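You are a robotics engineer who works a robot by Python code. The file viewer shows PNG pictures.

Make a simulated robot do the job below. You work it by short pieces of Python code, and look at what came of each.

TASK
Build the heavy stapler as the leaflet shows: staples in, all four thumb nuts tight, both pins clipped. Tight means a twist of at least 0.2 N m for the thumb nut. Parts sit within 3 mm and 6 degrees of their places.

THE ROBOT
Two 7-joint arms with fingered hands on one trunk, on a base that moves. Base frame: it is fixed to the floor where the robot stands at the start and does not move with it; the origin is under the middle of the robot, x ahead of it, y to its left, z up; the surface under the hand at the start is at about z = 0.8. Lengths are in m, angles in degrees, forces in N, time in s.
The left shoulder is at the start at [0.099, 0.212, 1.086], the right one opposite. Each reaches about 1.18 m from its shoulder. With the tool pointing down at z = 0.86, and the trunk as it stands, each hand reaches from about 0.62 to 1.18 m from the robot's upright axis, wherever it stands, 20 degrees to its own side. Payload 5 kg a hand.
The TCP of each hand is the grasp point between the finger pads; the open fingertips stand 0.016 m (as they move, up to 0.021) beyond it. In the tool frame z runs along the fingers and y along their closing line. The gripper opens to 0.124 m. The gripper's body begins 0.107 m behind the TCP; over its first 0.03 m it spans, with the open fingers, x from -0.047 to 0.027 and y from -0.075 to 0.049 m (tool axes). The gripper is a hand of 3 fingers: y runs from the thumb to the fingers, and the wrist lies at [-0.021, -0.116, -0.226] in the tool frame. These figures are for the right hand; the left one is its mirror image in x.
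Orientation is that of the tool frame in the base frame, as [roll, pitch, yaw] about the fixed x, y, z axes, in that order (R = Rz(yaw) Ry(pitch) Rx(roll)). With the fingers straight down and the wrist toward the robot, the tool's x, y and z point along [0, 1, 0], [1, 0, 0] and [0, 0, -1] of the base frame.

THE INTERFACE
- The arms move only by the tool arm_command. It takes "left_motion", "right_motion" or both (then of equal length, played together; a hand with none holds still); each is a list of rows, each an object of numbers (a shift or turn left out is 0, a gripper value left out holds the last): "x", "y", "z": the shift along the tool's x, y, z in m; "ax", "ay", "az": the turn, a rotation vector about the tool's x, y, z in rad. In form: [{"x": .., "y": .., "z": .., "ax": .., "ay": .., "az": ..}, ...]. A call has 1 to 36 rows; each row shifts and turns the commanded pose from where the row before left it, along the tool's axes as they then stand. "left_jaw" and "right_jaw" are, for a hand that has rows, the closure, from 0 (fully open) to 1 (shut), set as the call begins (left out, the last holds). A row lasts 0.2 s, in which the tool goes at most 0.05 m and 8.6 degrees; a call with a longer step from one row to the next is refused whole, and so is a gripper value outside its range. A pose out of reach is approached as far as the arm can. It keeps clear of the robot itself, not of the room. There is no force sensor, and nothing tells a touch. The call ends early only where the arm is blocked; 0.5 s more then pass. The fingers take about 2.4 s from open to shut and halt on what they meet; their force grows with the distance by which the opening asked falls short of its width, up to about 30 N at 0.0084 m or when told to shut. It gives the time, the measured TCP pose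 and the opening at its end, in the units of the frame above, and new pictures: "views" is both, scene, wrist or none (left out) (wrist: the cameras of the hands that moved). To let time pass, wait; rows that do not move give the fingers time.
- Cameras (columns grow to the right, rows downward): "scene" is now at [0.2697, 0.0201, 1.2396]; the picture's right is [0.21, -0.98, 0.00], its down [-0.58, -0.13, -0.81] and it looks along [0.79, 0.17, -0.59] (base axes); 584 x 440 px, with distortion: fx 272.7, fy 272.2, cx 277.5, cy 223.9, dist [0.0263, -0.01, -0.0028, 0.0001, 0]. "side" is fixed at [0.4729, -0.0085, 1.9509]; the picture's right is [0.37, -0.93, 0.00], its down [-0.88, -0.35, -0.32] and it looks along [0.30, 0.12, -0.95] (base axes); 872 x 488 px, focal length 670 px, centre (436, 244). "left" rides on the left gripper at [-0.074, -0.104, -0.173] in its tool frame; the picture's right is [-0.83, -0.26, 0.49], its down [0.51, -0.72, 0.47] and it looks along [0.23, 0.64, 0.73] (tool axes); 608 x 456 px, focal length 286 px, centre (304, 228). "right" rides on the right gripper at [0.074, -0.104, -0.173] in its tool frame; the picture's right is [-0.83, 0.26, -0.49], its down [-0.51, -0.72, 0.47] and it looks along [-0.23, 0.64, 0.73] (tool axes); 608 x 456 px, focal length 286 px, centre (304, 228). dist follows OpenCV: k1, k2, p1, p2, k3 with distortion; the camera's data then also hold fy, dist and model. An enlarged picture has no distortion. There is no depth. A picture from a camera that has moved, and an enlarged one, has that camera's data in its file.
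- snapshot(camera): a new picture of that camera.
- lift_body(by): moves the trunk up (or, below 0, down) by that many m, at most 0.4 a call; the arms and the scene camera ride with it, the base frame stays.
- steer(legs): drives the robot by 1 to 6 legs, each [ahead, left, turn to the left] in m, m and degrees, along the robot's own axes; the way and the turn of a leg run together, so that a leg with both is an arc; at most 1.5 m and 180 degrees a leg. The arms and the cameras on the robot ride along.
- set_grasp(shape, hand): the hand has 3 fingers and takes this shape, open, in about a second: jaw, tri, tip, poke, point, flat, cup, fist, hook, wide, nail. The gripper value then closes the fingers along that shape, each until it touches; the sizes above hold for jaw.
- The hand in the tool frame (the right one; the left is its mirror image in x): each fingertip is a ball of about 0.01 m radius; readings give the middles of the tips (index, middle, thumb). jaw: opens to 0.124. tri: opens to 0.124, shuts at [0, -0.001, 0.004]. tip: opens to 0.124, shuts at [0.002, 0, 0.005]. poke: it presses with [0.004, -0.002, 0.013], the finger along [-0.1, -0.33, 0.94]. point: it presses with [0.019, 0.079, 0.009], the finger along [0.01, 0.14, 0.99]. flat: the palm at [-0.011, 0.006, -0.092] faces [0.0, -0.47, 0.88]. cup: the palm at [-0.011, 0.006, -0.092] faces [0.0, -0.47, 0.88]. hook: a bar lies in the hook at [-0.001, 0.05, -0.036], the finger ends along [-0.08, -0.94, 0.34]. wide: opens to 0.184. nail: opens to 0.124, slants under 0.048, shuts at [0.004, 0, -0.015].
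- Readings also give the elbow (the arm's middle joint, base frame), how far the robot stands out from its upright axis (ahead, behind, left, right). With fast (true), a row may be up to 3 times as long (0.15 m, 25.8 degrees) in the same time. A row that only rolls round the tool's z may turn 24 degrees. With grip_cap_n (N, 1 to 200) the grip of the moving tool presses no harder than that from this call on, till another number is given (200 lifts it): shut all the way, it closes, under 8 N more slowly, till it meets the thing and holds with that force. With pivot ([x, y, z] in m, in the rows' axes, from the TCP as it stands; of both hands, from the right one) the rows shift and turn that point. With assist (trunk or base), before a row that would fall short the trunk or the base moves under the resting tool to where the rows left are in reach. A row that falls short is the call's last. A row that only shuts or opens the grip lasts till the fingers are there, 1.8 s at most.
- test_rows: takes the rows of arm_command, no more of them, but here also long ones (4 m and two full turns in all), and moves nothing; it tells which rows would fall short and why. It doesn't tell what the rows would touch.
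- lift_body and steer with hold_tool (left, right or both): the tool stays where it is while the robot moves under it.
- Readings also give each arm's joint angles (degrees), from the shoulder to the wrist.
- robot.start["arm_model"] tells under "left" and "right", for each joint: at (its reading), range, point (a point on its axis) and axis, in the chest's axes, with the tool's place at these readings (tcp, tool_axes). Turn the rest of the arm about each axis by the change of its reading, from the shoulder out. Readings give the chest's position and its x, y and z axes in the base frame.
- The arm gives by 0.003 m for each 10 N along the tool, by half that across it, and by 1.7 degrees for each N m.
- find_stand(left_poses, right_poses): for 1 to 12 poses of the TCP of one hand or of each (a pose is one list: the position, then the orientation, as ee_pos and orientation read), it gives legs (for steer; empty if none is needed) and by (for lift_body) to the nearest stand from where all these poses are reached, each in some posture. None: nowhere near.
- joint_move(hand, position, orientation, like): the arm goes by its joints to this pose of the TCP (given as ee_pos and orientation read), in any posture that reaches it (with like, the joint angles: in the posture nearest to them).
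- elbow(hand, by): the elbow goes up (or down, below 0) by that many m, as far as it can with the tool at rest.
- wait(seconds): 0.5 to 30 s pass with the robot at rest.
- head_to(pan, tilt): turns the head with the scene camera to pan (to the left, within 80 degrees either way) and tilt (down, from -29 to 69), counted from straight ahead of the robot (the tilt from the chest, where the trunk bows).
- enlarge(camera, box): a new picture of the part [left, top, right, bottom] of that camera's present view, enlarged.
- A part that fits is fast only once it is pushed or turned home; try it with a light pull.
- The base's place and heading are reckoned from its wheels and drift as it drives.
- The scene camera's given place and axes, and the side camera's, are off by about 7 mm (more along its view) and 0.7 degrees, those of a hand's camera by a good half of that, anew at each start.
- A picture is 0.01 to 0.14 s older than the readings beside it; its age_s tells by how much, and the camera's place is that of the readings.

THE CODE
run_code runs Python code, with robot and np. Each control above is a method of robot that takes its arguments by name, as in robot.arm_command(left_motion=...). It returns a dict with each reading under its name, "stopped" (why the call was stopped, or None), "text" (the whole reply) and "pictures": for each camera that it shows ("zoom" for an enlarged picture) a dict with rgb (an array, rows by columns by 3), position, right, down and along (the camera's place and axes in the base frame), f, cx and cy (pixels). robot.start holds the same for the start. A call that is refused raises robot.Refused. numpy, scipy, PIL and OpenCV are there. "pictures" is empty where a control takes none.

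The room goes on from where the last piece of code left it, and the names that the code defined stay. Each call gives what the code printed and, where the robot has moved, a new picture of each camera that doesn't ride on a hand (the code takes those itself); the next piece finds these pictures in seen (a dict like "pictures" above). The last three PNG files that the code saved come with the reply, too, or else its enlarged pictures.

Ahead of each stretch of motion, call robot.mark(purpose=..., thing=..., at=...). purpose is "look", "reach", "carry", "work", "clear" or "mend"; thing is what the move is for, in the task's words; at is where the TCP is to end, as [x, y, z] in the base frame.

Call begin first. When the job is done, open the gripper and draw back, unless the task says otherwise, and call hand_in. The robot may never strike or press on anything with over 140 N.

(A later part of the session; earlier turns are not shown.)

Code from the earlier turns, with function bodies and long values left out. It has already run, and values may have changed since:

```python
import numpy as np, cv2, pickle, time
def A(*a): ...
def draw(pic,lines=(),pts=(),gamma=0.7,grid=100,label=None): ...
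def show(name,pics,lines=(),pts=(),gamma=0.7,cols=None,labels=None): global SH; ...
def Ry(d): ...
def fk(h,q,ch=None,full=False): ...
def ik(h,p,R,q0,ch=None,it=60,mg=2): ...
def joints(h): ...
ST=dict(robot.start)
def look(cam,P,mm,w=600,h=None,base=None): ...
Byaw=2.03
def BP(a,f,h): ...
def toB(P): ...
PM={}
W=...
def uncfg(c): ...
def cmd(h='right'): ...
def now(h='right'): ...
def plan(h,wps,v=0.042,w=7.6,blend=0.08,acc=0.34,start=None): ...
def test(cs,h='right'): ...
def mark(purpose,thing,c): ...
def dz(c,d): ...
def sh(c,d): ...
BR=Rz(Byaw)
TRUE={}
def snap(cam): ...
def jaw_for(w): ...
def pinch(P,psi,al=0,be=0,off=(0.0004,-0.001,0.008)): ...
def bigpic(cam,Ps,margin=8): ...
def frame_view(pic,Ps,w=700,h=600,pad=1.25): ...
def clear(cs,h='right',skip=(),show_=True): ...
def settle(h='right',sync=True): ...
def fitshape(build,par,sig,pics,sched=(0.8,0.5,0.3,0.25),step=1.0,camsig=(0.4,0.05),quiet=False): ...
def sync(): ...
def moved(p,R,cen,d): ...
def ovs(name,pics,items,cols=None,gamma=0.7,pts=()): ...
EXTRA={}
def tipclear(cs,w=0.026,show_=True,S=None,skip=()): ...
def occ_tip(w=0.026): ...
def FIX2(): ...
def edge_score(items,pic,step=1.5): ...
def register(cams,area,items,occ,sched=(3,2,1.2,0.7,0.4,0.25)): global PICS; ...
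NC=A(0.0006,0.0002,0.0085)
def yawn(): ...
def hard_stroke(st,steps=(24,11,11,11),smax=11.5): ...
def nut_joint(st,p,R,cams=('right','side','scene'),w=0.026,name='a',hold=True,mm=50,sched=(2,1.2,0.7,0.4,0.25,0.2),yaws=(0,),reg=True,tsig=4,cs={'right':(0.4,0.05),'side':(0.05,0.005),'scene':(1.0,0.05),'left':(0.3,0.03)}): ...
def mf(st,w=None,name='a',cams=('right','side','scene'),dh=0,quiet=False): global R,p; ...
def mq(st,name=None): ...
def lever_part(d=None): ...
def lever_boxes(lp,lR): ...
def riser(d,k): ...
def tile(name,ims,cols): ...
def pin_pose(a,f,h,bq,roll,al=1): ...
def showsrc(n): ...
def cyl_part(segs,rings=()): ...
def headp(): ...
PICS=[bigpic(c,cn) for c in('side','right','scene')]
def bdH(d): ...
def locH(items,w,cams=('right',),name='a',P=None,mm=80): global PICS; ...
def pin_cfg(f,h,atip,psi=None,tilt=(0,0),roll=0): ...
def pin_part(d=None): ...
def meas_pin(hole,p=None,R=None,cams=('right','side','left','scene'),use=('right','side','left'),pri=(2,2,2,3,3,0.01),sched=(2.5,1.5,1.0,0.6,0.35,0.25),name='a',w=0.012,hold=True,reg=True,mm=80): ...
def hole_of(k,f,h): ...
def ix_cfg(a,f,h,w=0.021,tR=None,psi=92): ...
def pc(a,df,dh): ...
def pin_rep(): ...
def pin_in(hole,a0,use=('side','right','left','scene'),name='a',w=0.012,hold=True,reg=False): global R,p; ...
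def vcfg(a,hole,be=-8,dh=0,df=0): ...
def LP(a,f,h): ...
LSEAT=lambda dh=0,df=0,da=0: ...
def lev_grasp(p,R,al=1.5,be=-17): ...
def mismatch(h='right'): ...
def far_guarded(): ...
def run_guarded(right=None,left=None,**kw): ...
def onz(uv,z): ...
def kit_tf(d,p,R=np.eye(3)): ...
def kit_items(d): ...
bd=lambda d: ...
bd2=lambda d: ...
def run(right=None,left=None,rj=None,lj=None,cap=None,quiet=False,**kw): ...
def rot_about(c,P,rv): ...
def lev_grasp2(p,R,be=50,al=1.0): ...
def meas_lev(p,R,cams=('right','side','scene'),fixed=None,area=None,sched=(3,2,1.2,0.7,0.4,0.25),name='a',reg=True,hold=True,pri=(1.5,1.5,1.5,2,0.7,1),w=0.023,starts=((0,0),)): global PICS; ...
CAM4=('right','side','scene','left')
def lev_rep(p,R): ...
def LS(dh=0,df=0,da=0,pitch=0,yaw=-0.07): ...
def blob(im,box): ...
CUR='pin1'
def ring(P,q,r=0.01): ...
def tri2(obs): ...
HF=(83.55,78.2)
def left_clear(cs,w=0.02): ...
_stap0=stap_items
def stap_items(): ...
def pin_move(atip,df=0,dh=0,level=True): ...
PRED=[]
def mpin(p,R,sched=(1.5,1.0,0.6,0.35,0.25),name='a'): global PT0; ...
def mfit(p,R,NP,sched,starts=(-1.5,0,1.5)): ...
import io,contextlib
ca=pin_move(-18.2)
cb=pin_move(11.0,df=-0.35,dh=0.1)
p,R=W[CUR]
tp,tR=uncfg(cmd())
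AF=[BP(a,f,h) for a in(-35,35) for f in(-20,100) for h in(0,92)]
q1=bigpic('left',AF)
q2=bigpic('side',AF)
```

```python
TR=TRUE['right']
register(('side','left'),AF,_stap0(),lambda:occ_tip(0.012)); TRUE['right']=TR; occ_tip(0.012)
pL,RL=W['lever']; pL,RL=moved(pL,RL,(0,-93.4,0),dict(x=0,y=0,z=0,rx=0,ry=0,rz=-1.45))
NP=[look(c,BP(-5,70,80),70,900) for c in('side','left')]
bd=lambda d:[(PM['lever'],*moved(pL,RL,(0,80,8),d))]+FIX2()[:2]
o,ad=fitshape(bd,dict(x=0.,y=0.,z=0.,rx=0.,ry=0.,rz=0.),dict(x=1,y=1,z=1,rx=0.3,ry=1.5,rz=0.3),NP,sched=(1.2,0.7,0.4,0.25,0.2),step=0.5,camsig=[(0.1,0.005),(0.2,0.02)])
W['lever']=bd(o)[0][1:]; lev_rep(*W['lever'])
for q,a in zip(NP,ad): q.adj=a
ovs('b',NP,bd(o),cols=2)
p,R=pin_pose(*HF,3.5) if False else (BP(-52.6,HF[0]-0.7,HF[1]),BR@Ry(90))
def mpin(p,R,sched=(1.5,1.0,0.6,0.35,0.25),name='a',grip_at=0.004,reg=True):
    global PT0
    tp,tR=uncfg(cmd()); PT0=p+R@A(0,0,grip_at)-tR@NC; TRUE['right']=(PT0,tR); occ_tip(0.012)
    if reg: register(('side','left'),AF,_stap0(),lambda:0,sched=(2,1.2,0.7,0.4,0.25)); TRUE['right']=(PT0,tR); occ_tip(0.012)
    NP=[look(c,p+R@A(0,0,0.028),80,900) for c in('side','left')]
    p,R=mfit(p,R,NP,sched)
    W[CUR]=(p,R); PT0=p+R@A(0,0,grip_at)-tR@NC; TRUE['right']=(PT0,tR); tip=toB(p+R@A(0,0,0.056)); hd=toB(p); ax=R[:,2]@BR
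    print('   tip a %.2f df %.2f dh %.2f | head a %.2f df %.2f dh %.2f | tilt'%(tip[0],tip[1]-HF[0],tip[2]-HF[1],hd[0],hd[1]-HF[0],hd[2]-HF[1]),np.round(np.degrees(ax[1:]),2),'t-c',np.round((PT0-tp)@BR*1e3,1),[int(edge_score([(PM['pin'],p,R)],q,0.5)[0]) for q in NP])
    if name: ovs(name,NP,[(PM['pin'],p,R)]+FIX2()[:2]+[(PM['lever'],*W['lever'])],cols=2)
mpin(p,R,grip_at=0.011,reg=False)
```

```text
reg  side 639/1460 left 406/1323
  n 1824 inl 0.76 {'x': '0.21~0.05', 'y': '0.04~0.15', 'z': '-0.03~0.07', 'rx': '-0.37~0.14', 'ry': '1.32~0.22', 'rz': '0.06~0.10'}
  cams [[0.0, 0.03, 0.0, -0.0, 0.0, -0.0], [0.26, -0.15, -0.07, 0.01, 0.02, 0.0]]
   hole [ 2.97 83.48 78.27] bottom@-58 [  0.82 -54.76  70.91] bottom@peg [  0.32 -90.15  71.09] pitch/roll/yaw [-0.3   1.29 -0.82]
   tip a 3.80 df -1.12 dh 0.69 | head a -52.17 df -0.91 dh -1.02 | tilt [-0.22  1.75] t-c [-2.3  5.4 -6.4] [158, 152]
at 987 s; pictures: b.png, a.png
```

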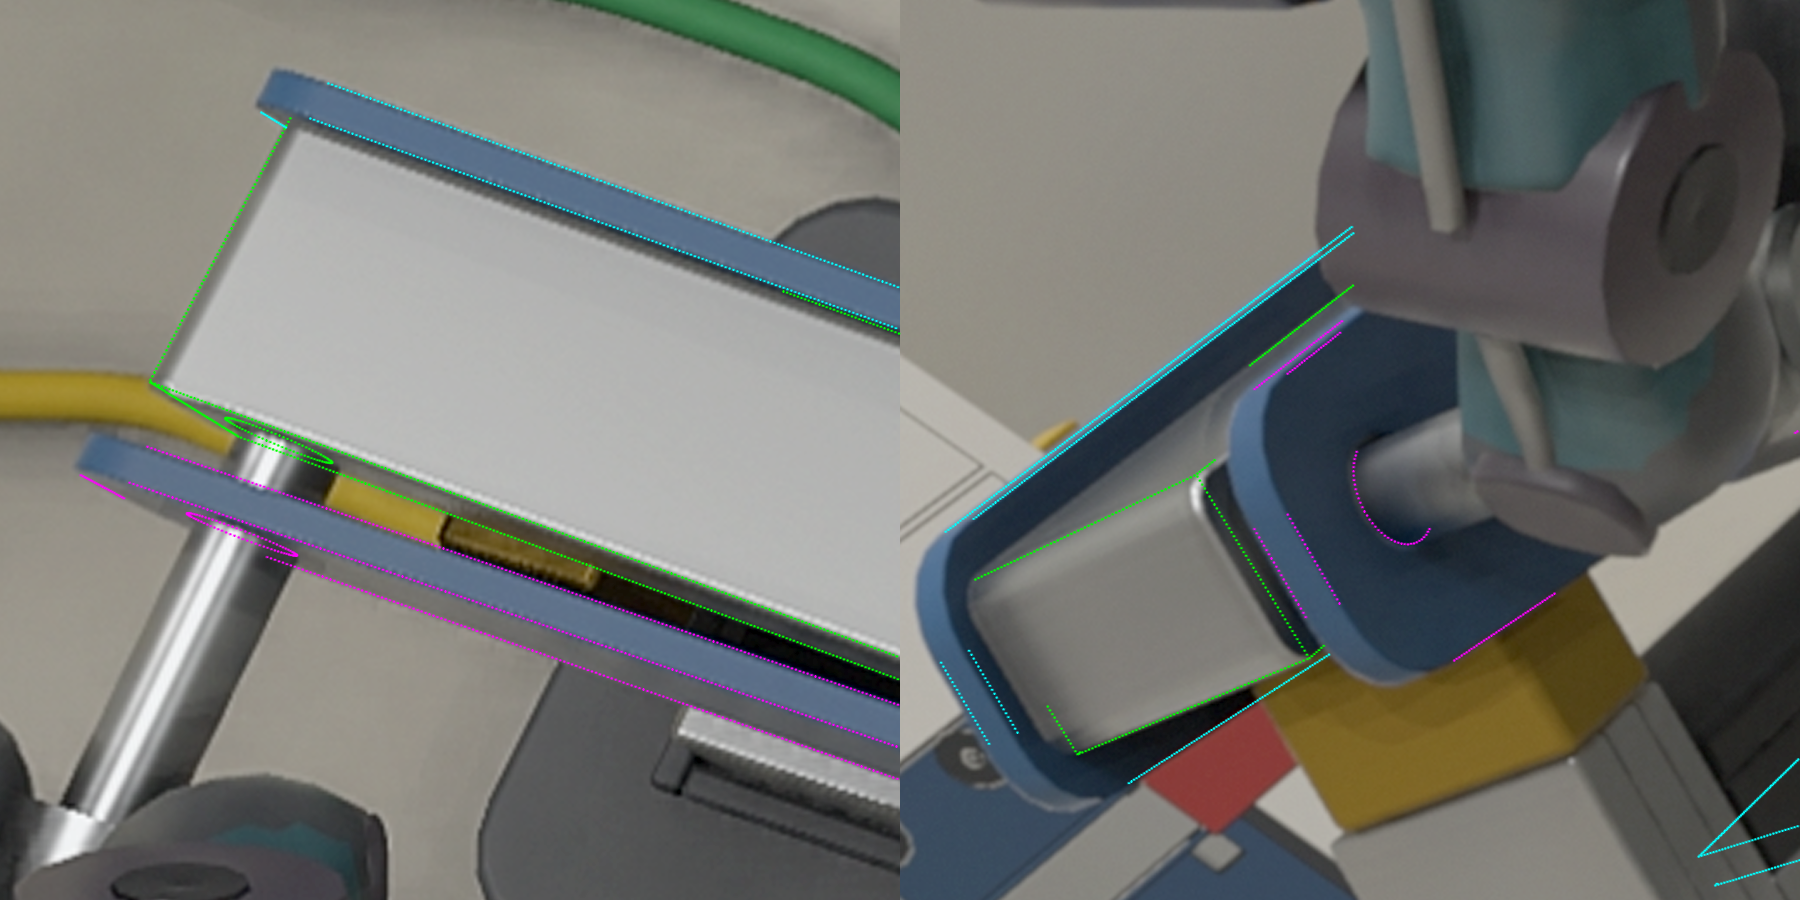

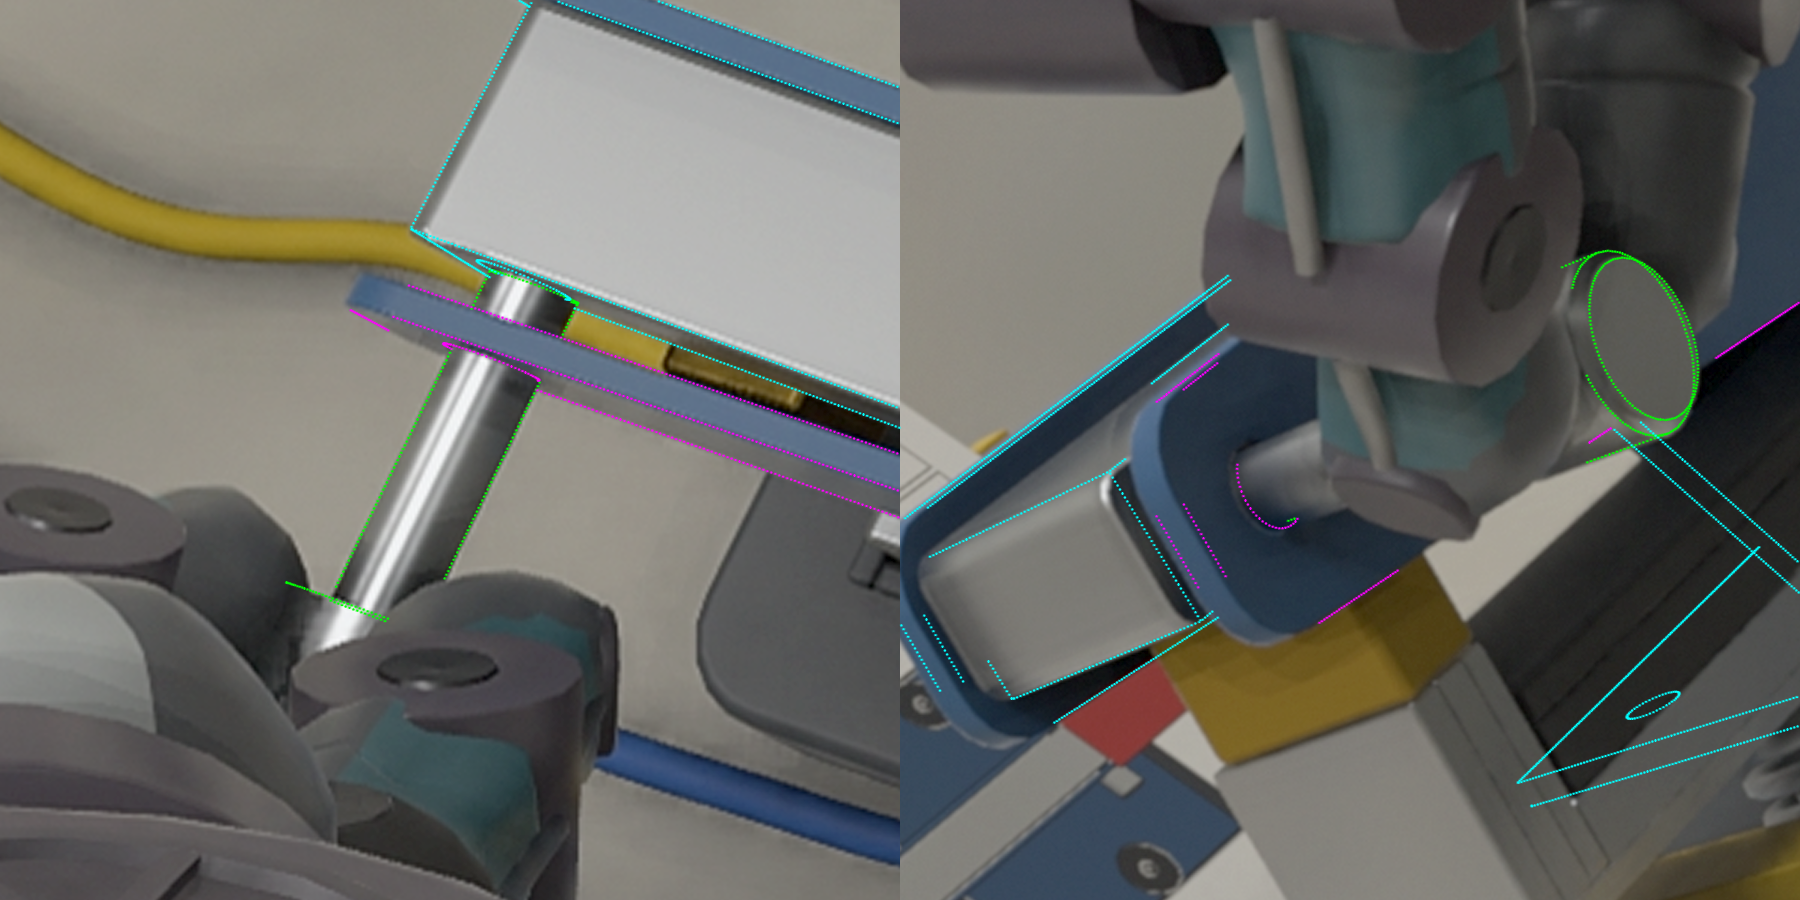

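```python
c0=cmd(); ca=sh(c0,BR@A(-0.0012,0.0007,0.0005)); cb=sh(c0,BR@A(-0.0008,0.0015,0.0011)); cc=sh(cb,BR@A(0.0035,0,0))
mark('mend','front pin',cc); run(right=[ca,cb,cb]+plan('right',[cc],start=cb,v=0.0015)+[cc])
p,R=W[CUR]; best=None
def mpin_a(p,R,das,**kw):
    tp,tR=uncfg(cmd()); register(('side','left'),AF,_stap0(),lambda:occ_tip(0.012),sched=(3,2,1.2,0.7,0.4,0.25))
    out=[]
    for da in das:
        b_=io.StringIO()
        with contextlib.redirect_stdout(b_): mpin(p+BR@A(da*1e-3,0,0),R,reg=False,name=None,sched=(1.0,0.6,0.35,0.25),**kw)
        t=b_.getvalue(); out.append((sum(eval(t[t.rfind('['):])),W[CUR]))
    mpin(*max(out,key=lambda x:x[0])[1],reg=False,sched=(0.5,0.3,0.25),**kw)
mpin_a(BP(-52.2,HF[0],HF[1]),BR@Ry(90),(0,1.5,3),grip_at=0.011)
```

```text
right at [0.515  0.5442 0.8989] [ 93.6   0.6 -25.4] err mm/deg [ 3.2  4.1 -4.9 -0.5 -0.4 -0.3] w 0.0097 q [ 84   4 -85 112  34 -69   4] elb [ 0.51 -0.    1.03] t 988.0
   reg  side 575/1405 left 404/1309
   tip a 4.68 df -0.99 dh 0.77 | head a -51.31 df -0.59 dh -0.22 | tilt [-0.4   1.01] t-c [-4.2  4.2 -6.9] [124, 70]
at 988 s; pictures: scene, side, a.png
```

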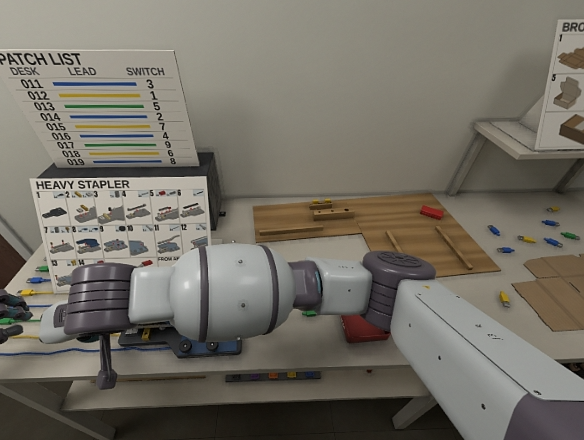

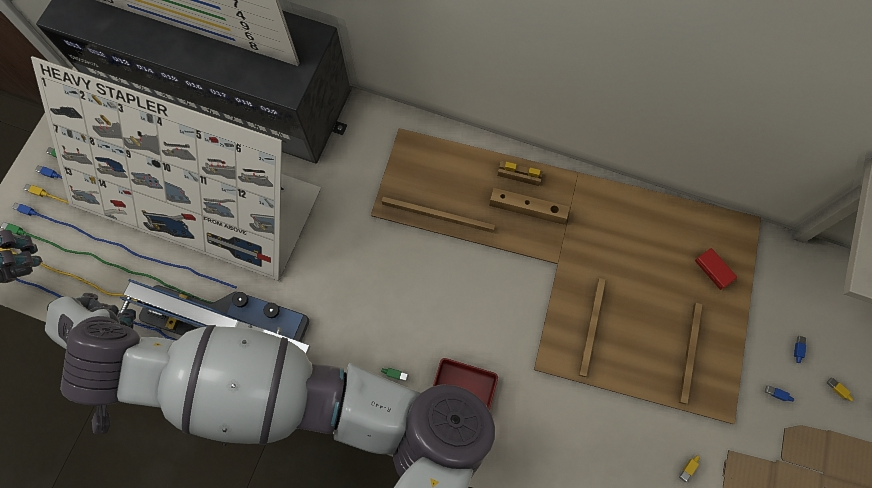

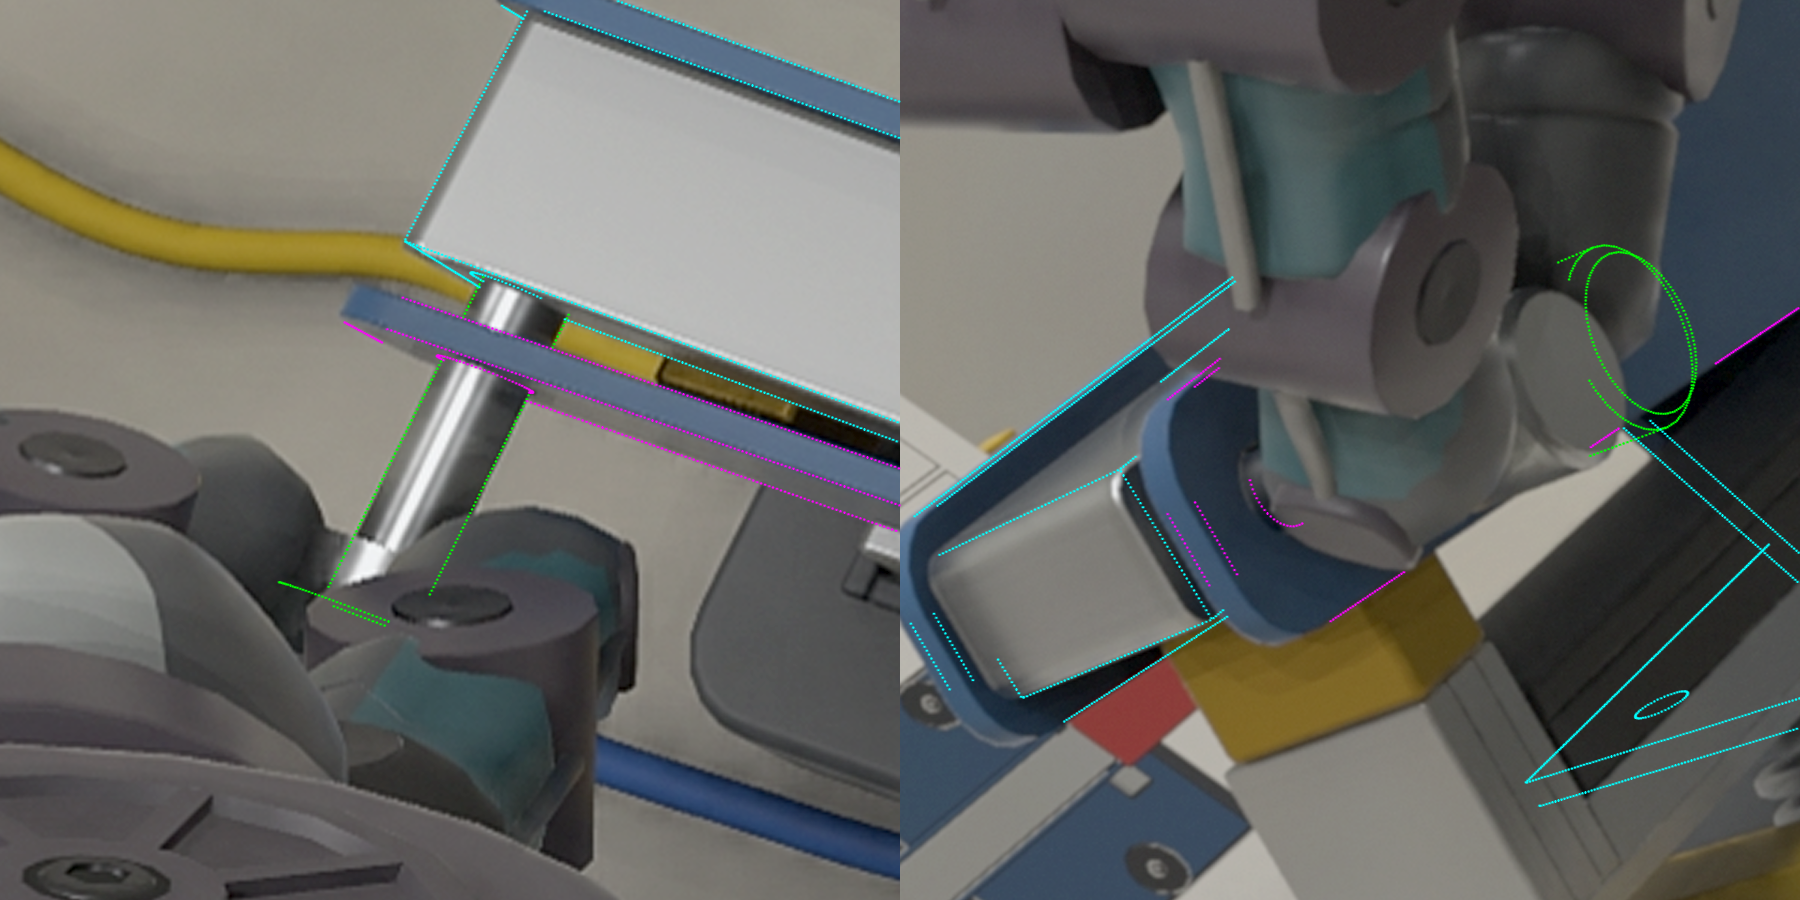

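```python
mpin_a(BP(-45.2,HF[0]-0.5,HF[1]),BR@Ry(90),(-1,0,1),grip_at=0.011)
```

```text
reg  side 578/1405 left 410/1307
   tip a 11.17 df -0.91 dh 0.53 | head a -44.81 df -0.15 dh -0.93 | tilt [-0.78  1.49] t-c [ 2.3  4.5 -7.5] [92, 179]
at 988 s; pictures: a.png
```

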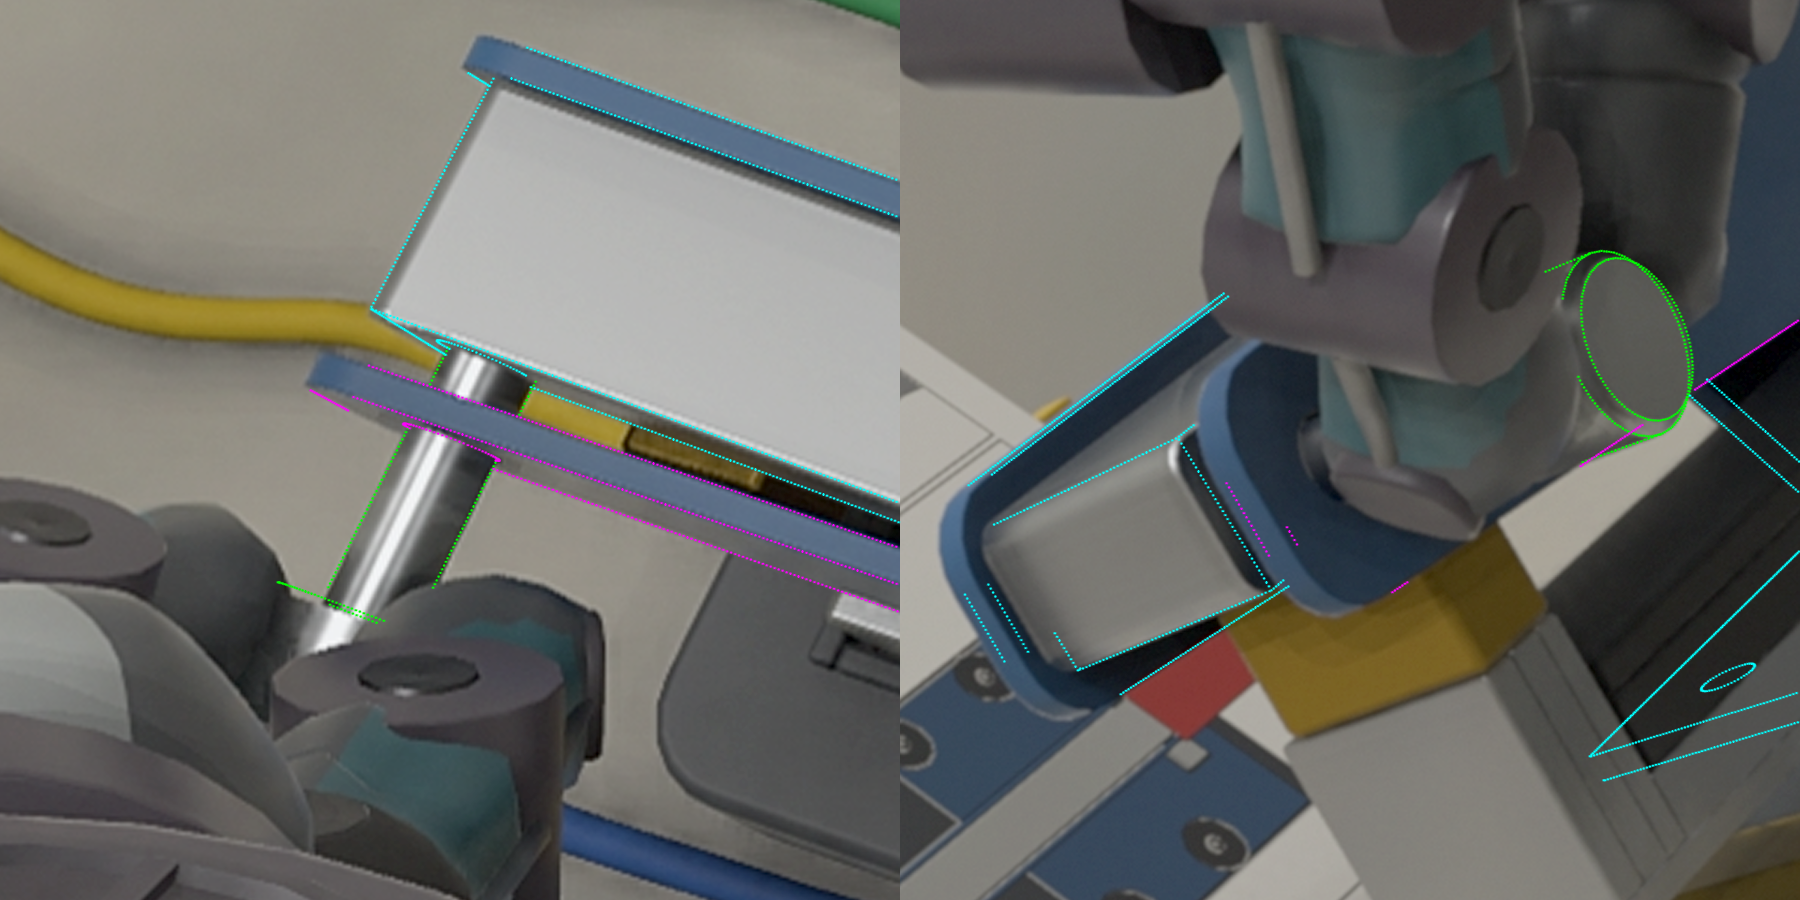

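```python
c=sh(cmd(),BR@A(0.0065,-0.0002,0.0007)); mark('work','front pin',c); run(right=plan('right',[c],v=0.0018)+[c])
mpin_a(BP(-38.5,HF[0]-0.5,HF[1]),BR@Ry(90),(-3,-1.5,0,1.5),grip_at=0.011)
c0=cmd()
for ps,be in((-11,30),(-11,45),(-11,15),(3,30)):
    g=pinch(BP(-5,76,79),ps,1.5,be,off=NC); w1=dz(c0,0.05); w1[0]-=0.02
    print(ps,be); test([w1,dz(g,0.04),g]); clear(plan('right',[w1,dz(g,0.04),g],v=0.03)[-5:],skip=('lever','magazine','frameFseat','frameNseat'))
```

```text
right at [0.5196 0.5446 0.901 ] [ 93.6   0.8 -25.4] err mm/deg [ 1.3  4.4 -3.5 -0.5 -0.2 -0.3] w 0.0097 q [ 85   4 -84 112  34 -68   3] elb [ 0.51 -0.01  1.03] t 989.1
   reg  side 565/1334 left 405/1314
   tip a 16.30 df -1.09 dh 0.35 | head a -39.68 df -0.56 dh -0.65 | tilt [-0.55  1.03] t-c [ 1.   4.4 -8. ] [74, 175]
-11 30
3 rows: every row is in reach
right fingertips at the last pose, as now bent (base frame): [[0.556, 0.541, 0.895], [0.529, 0.494, 0.953], [0.528, 0.544, 0.895]]
   clear {'table': (0.055, 'elbow', 0)} q [ 51  -5 -65 113 -12 -95  86] ikerr 0.0
-11 45
3 rows: every row is in reach
right fingertips at the last pose, as now bent (base frame): [[0.555, 0.54, 0.895], [0.527, 0.48, 0.938], [0.527, 0.542, 0.894]]
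   clear {} q [ 41  -2 -61 117 -15 -77  89] ikerr 0.0
-11 15
3 rows: every row is in reach
right fingertips at the last pose, as now bent (base frame): [[0.556, 0.542, 0.895], [0.532, 0.512, 0.964], [0.528, 0.545, 0.895]]
   clear {'table': (0.057, 'elbow', 1)} q [  58  -10  -68  107   -9 -109   82] ikerr 0.0
3 30
3 rows: every row is in reach
right fingertips at the last pose, as now bent (base frame): [[0.556, 0.544, 0.895], [0.541, 0.492, 0.953], [0.528, 0.54, 0.895]]
   clear {'table': (0.046, 'elbow', 0), 'tray': (0.063, 'elbow', 0)} q [ 54  -1 -63 114   1 -87  77] ikerr 0.0
at 989 s; pictures: scene, side, a.png
```

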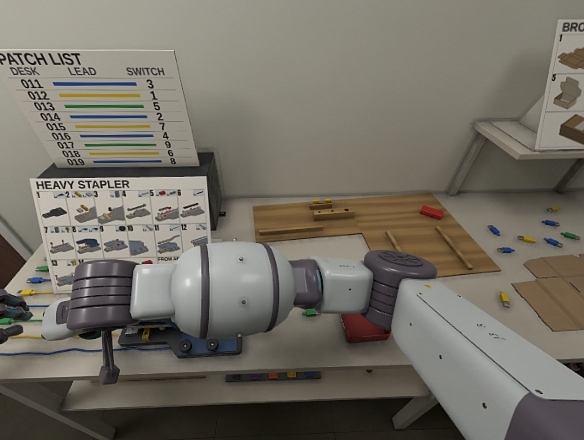

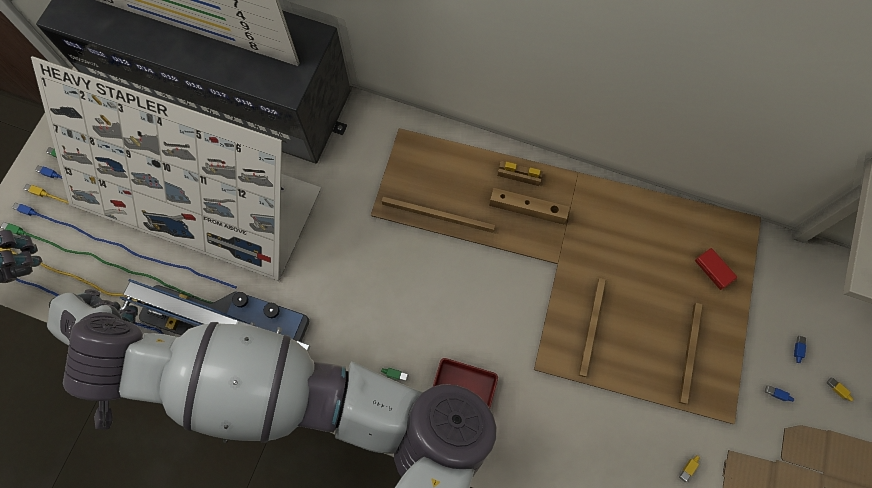

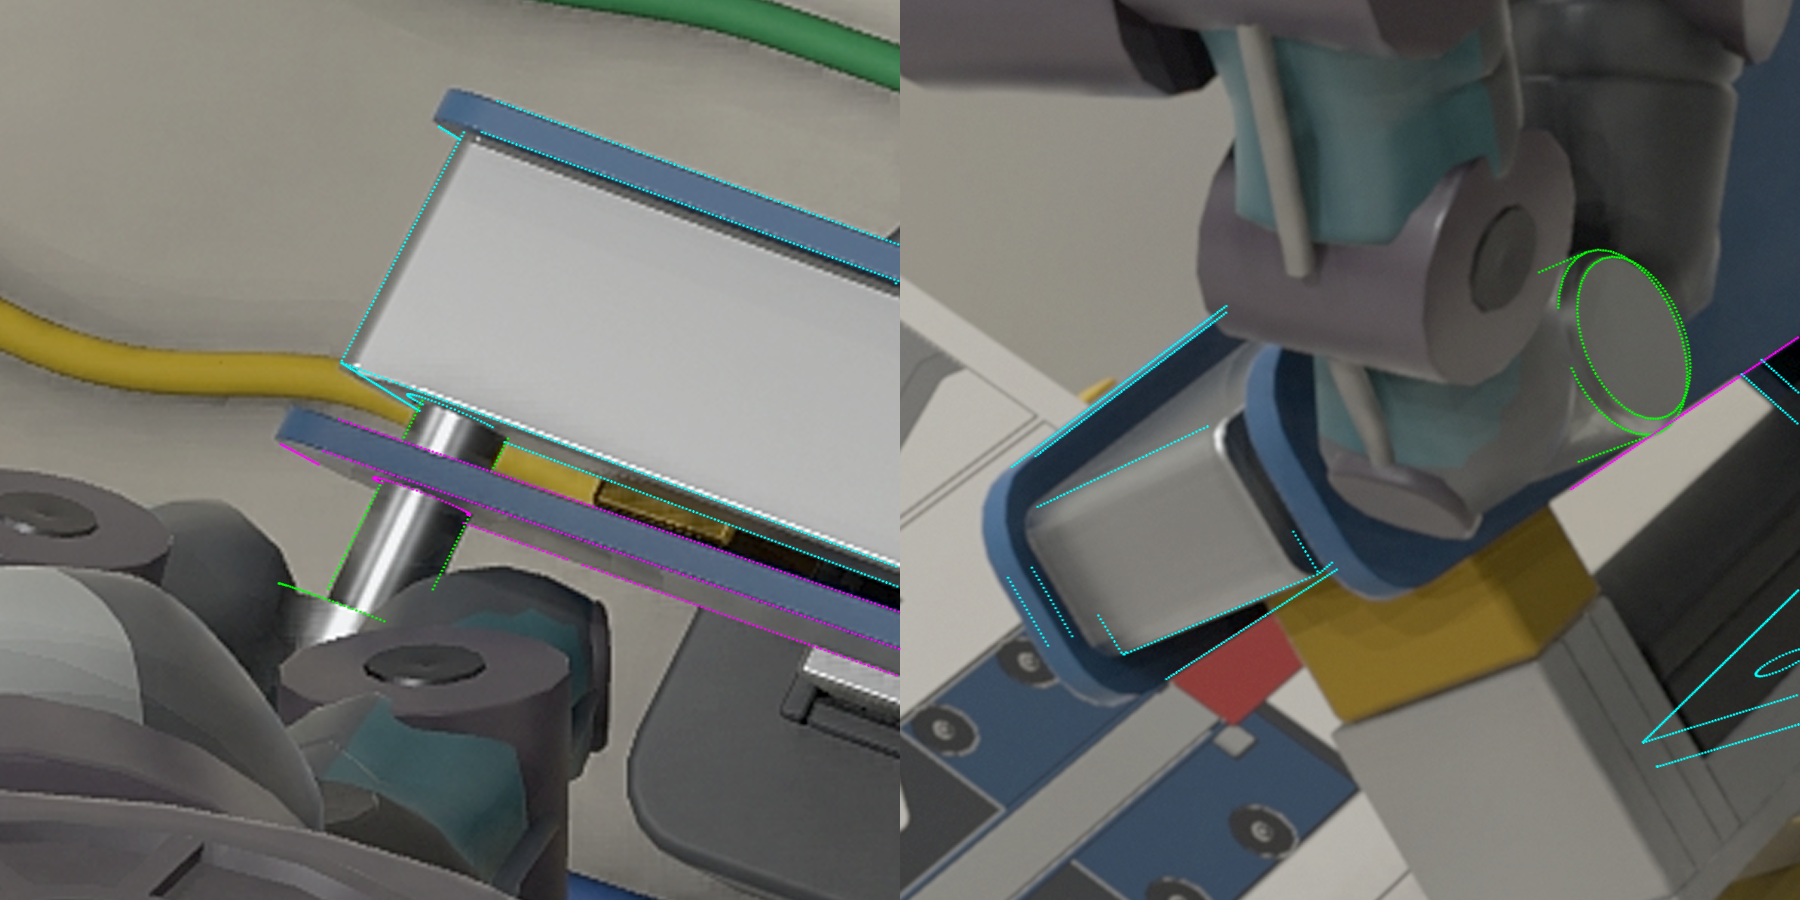

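```python
tp,tR=uncfg(cmd()); print('true-cmd',(TRUE['right'][0]-tp)*1e3,'reading-cmd',(now()-cmd())[:3]*1e3)
TRUE['right']=(now()[:3]+A(0,0,-0.001),tR); sync()
PSQ=Byaw-16.5
gq=pinch(BP(-6,73.5,78.8),PSQ,1.0,26,off=NC); hq=dz(gq,0.03)
c0=cmd(); c1=sh(c0,BR@A(-0.004,0,0.028)); c2=(c1+hq)/2; c2[2]=0.945
cs=[c0]*2+plan('right',[c1,c2,hq],v=[0.01,0.02,0.015],blend=[0.01,0.02]); print(len(cs))
clear(cs[5:]+[gq],skip=('lever','magazine','frameFseat','frameNseat')); test(cs+[gq]); print(left_clear(cs,0.08))
q=joints('right')
for c in cs+[gq]:
    q,e=ik('right',*uncfg(c),q); P=fk('right',q,None,True)[2]
print('elbow',P[3],'wrist',P[5])
EXTRA['pin1']=(BP(-28,83,78),BR,A(0.012,0.008,0.008)); EXTRA['lever']=(BP(1,-5,78),BR,A(0.012,0.097,0.0085))
tipclear(cs[4:]+[gq],w=0.078);
```

```text
true-cmd [ 0.7506  4.4105 -8.0092] reading-cmd [ 1.2879  4.4198 -3.541 ]
23
   clear {'table': (0.049, 'elbow', 14), 'tray': (0.053, 'elbow', 12)} q [  58   -5  -70  112   -7 -102   94] ikerr 0.0
24 rows: every row is in reach
right fingertips at the last pose, as now bent (base frame): [[0.553, 0.534, 0.899], [0.526, 0.492, 0.961], [0.526, 0.538, 0.9]]
(0.084, 'ix dip', 0)
elbow [0.3723 0.0589 0.8753] wrist [0.4    0.4465 1.0883]
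   tipclear {'plates': (9.4, 'mi dip', 19), 'leaflet': (92.1, 'ix dip', 19), 'flange': (117.0, 'ix tip', 19), 'pinholder': (544.6, 'mi mcp', 19), 'clips': (589.7, 'ix pip', 19), 'wall': (452.7, 'ix pip', 15), 'pin1': (2.2, 'th tip', 19), 'nutB': (157.9, 'th ip', 0), 'nutC': (114.0, 'th tip', 0), 'nutA': (158.3, 'mi pip', 19), 'nutD': (116.4, 'mi pip', 19), 'lever': (13.0, 'mi dip', 19)}
at 989 s; pictures: scene, side
```

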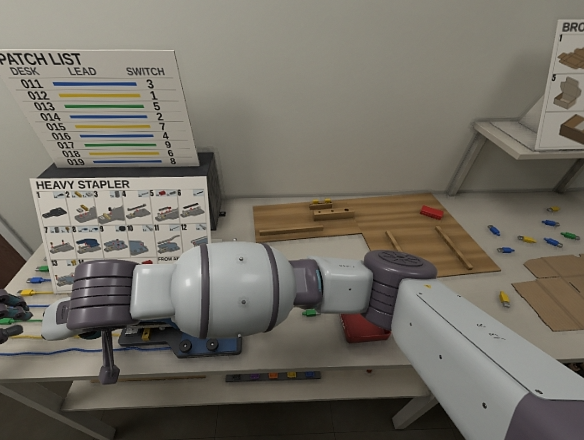

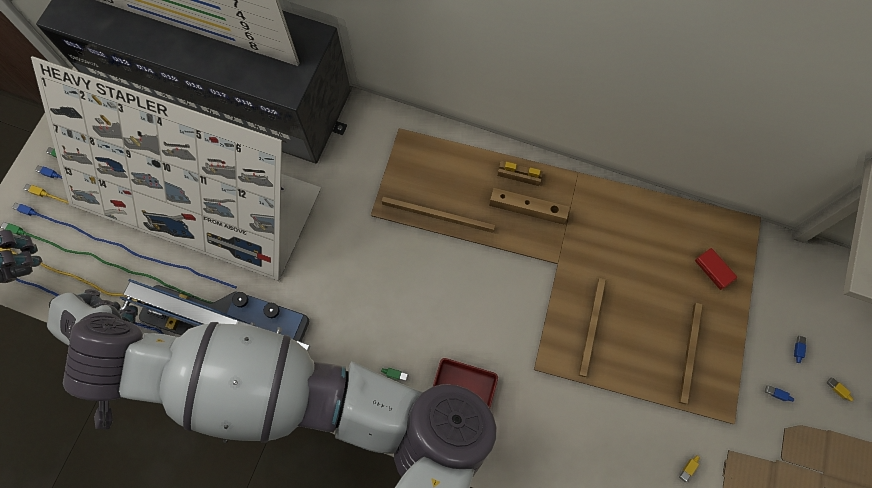

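```python
mark('reach','front pin',gq); run(right=cs[:13],rj=jaw_for(0.082),cap=6); run(right=cs[13:]+[hq])
TRUE['right']=uncfg(cmd())
AF2=[BP(a,f,h) for a in(-45,45) for f in(-70,100) for h in(0,92)]
register(CAM4,AF2,stap_items(),lambda:occ_tip(0.082)); settle(sync=False)
ovs('a',[frame_view(q,AF2,800,600,1.0) for q in PICS],stap_items()+[(PM['pin'],*W[CUR])],cols=2)
```

```text
right at [0.53   0.539  0.9431] [44.1  1.4 -2.2] err mm/deg [ 1.3 -0.  -0.6 -0.3  0.4 -0.7] w 0.0865 q [ 82  -2 -76 110  29 -91  50] elb [0.5  0.03 1.01] t 994.0
right at [0.5443 0.5318 0.9272] [-14.2   1.6  25.9] err mm/deg [ 0.4 -0.9  0.2 -0.4  0.6 -0.1] w 0.0865 q [  77   -2  -81  113    9 -105  112] elb [0.47 0.04 0.98] t 996.4
   reg  right 256/569 side 780/1881 left 672/1955
   true right [0.542  0.5318 0.9288] [-13.99   1.05  26.04] true-cmd [-1.85 -0.98  1.81 -0.22  0.05  0.04]
at 996 s; pictures: scene, side, a.png
```

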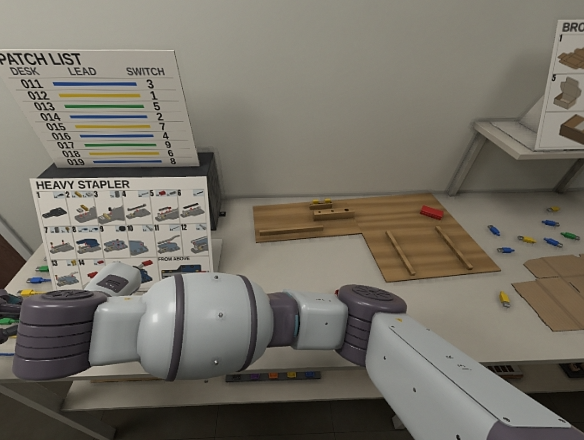

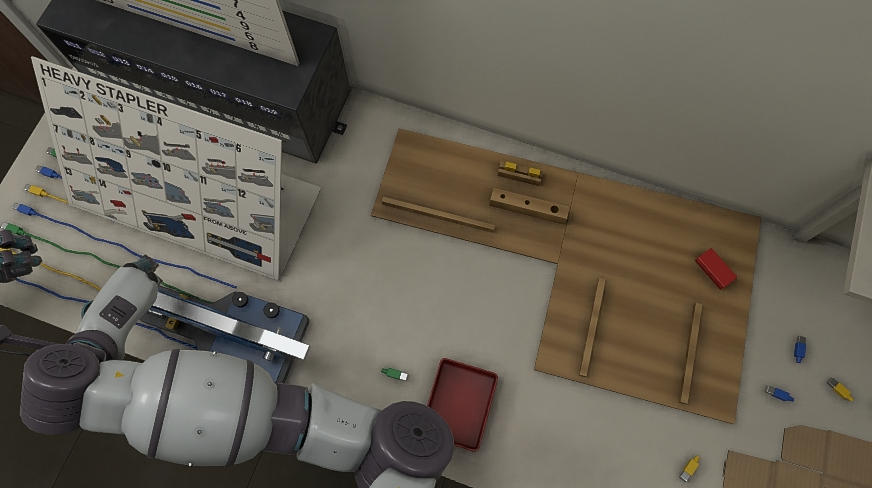

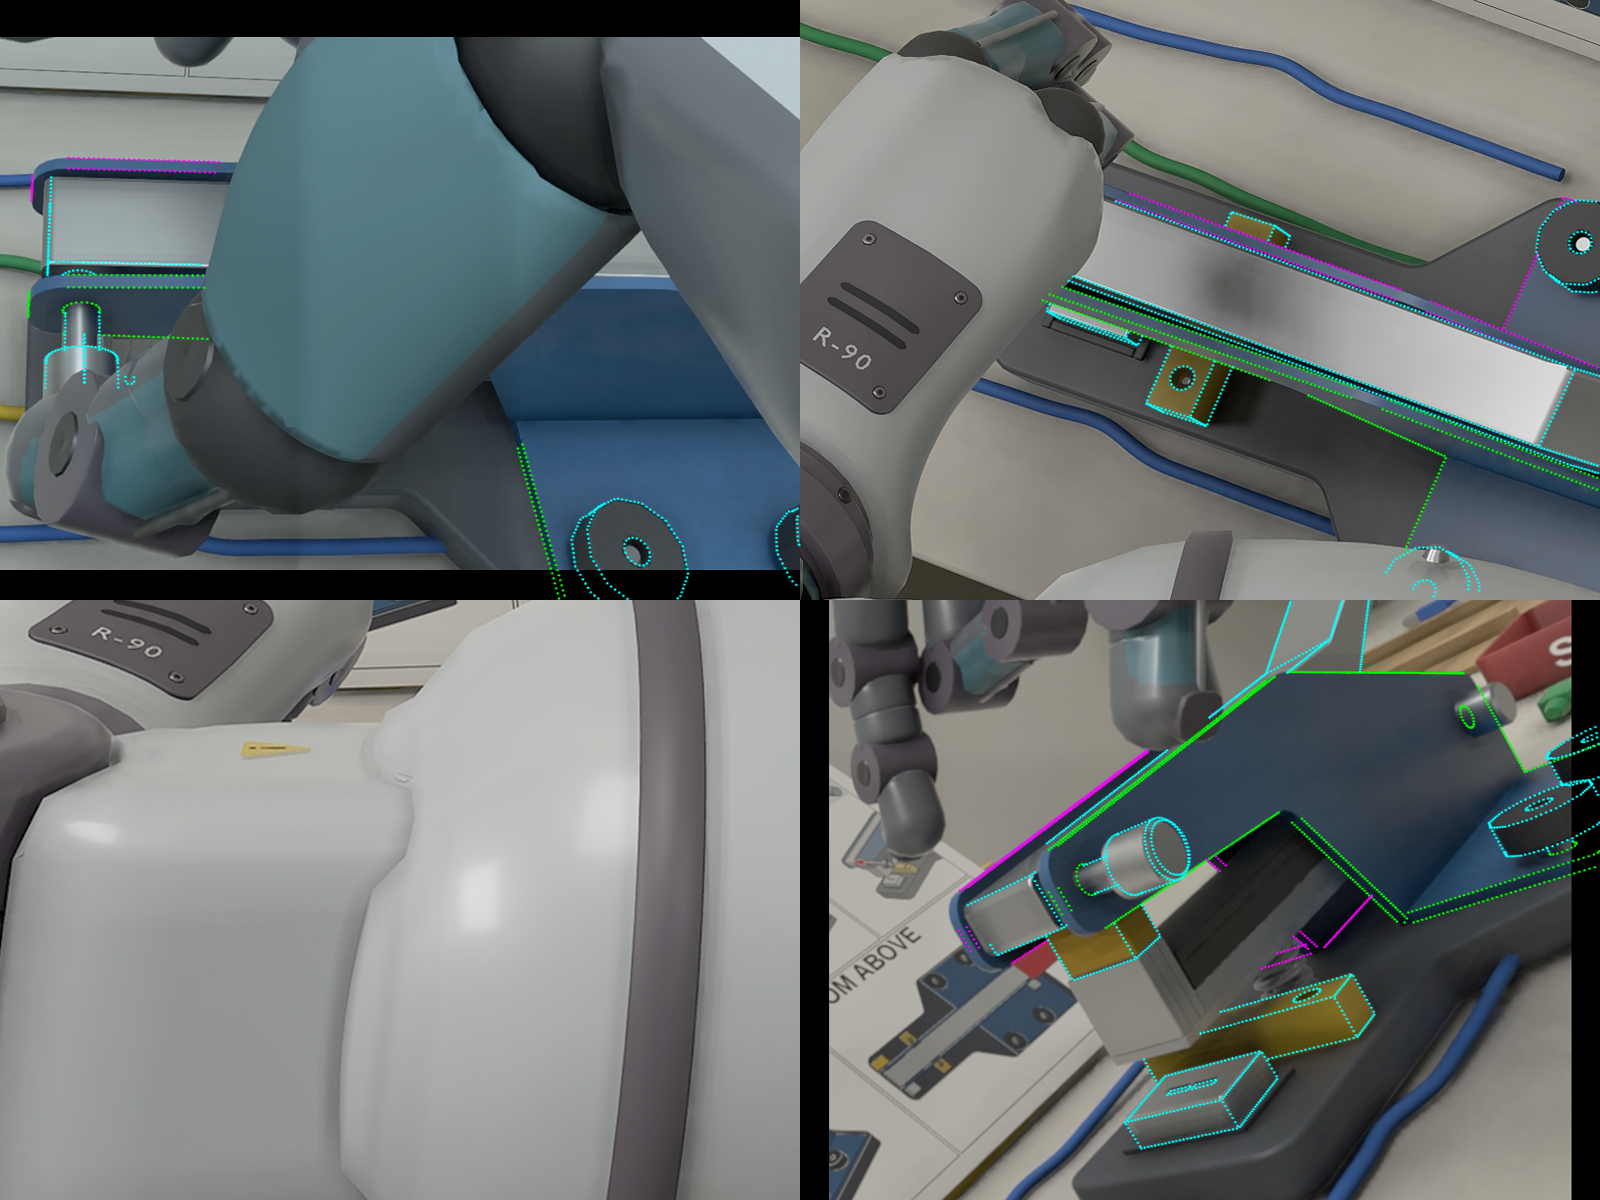

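```python
sync(); run(right=plan('right',[gq],v=0.007)+[gq],rj=jaw_for(0.077))
def balls(cams=('right','left'),P=None,mm=110,name='b'):
    tp,tR=TRUE['right']; ft=np.array(ST['right_fingertips']); B=[tp+tR@(ft[0]+A(0,0,0.0035)),tp+tR@(ft[2]+A(0,0,0.0045))]
    print('   index',np.round(toB(B[0]),1),'thumb',np.round(toB(B[1]),1),'w',ST['right_gripper_width'])
    tile(name,[draw(q,[ring(B[0],q,0.009),ring(B[1],q)],(),0.7) for q in [look(c,(B[0]+B[1])/2 if P is None else P,mm,900) for c in cams]],len(cams))
register(('right','left'),AF2,stap_items(),lambda:occ_tip(0.077)); settle(sync=False); balls(mm=130)
```

```text
right at [0.5462 0.5316 0.8952] [-14.2   1.5  25.9] err mm/deg [ 2.3 -1.1 -1.8 -0.4  0.5 -0.1] w 0.0791 q [  75   -1  -83  111    8 -102  113] elb [0.47 0.03 0.96] t 997.8
   reg  right 243/533 left 626/1806
   true right [0.5438 0.5335 0.8974] [-13.83   1.16  25.83] true-cmd [-0.11  0.73  0.48 -0.06  0.16 -0.17]
   index [41.  59.8 80. ] thumb [-53.9  88.3  78.4] w 0.0791
at 998 s; pictures: scene, side, b.png
```

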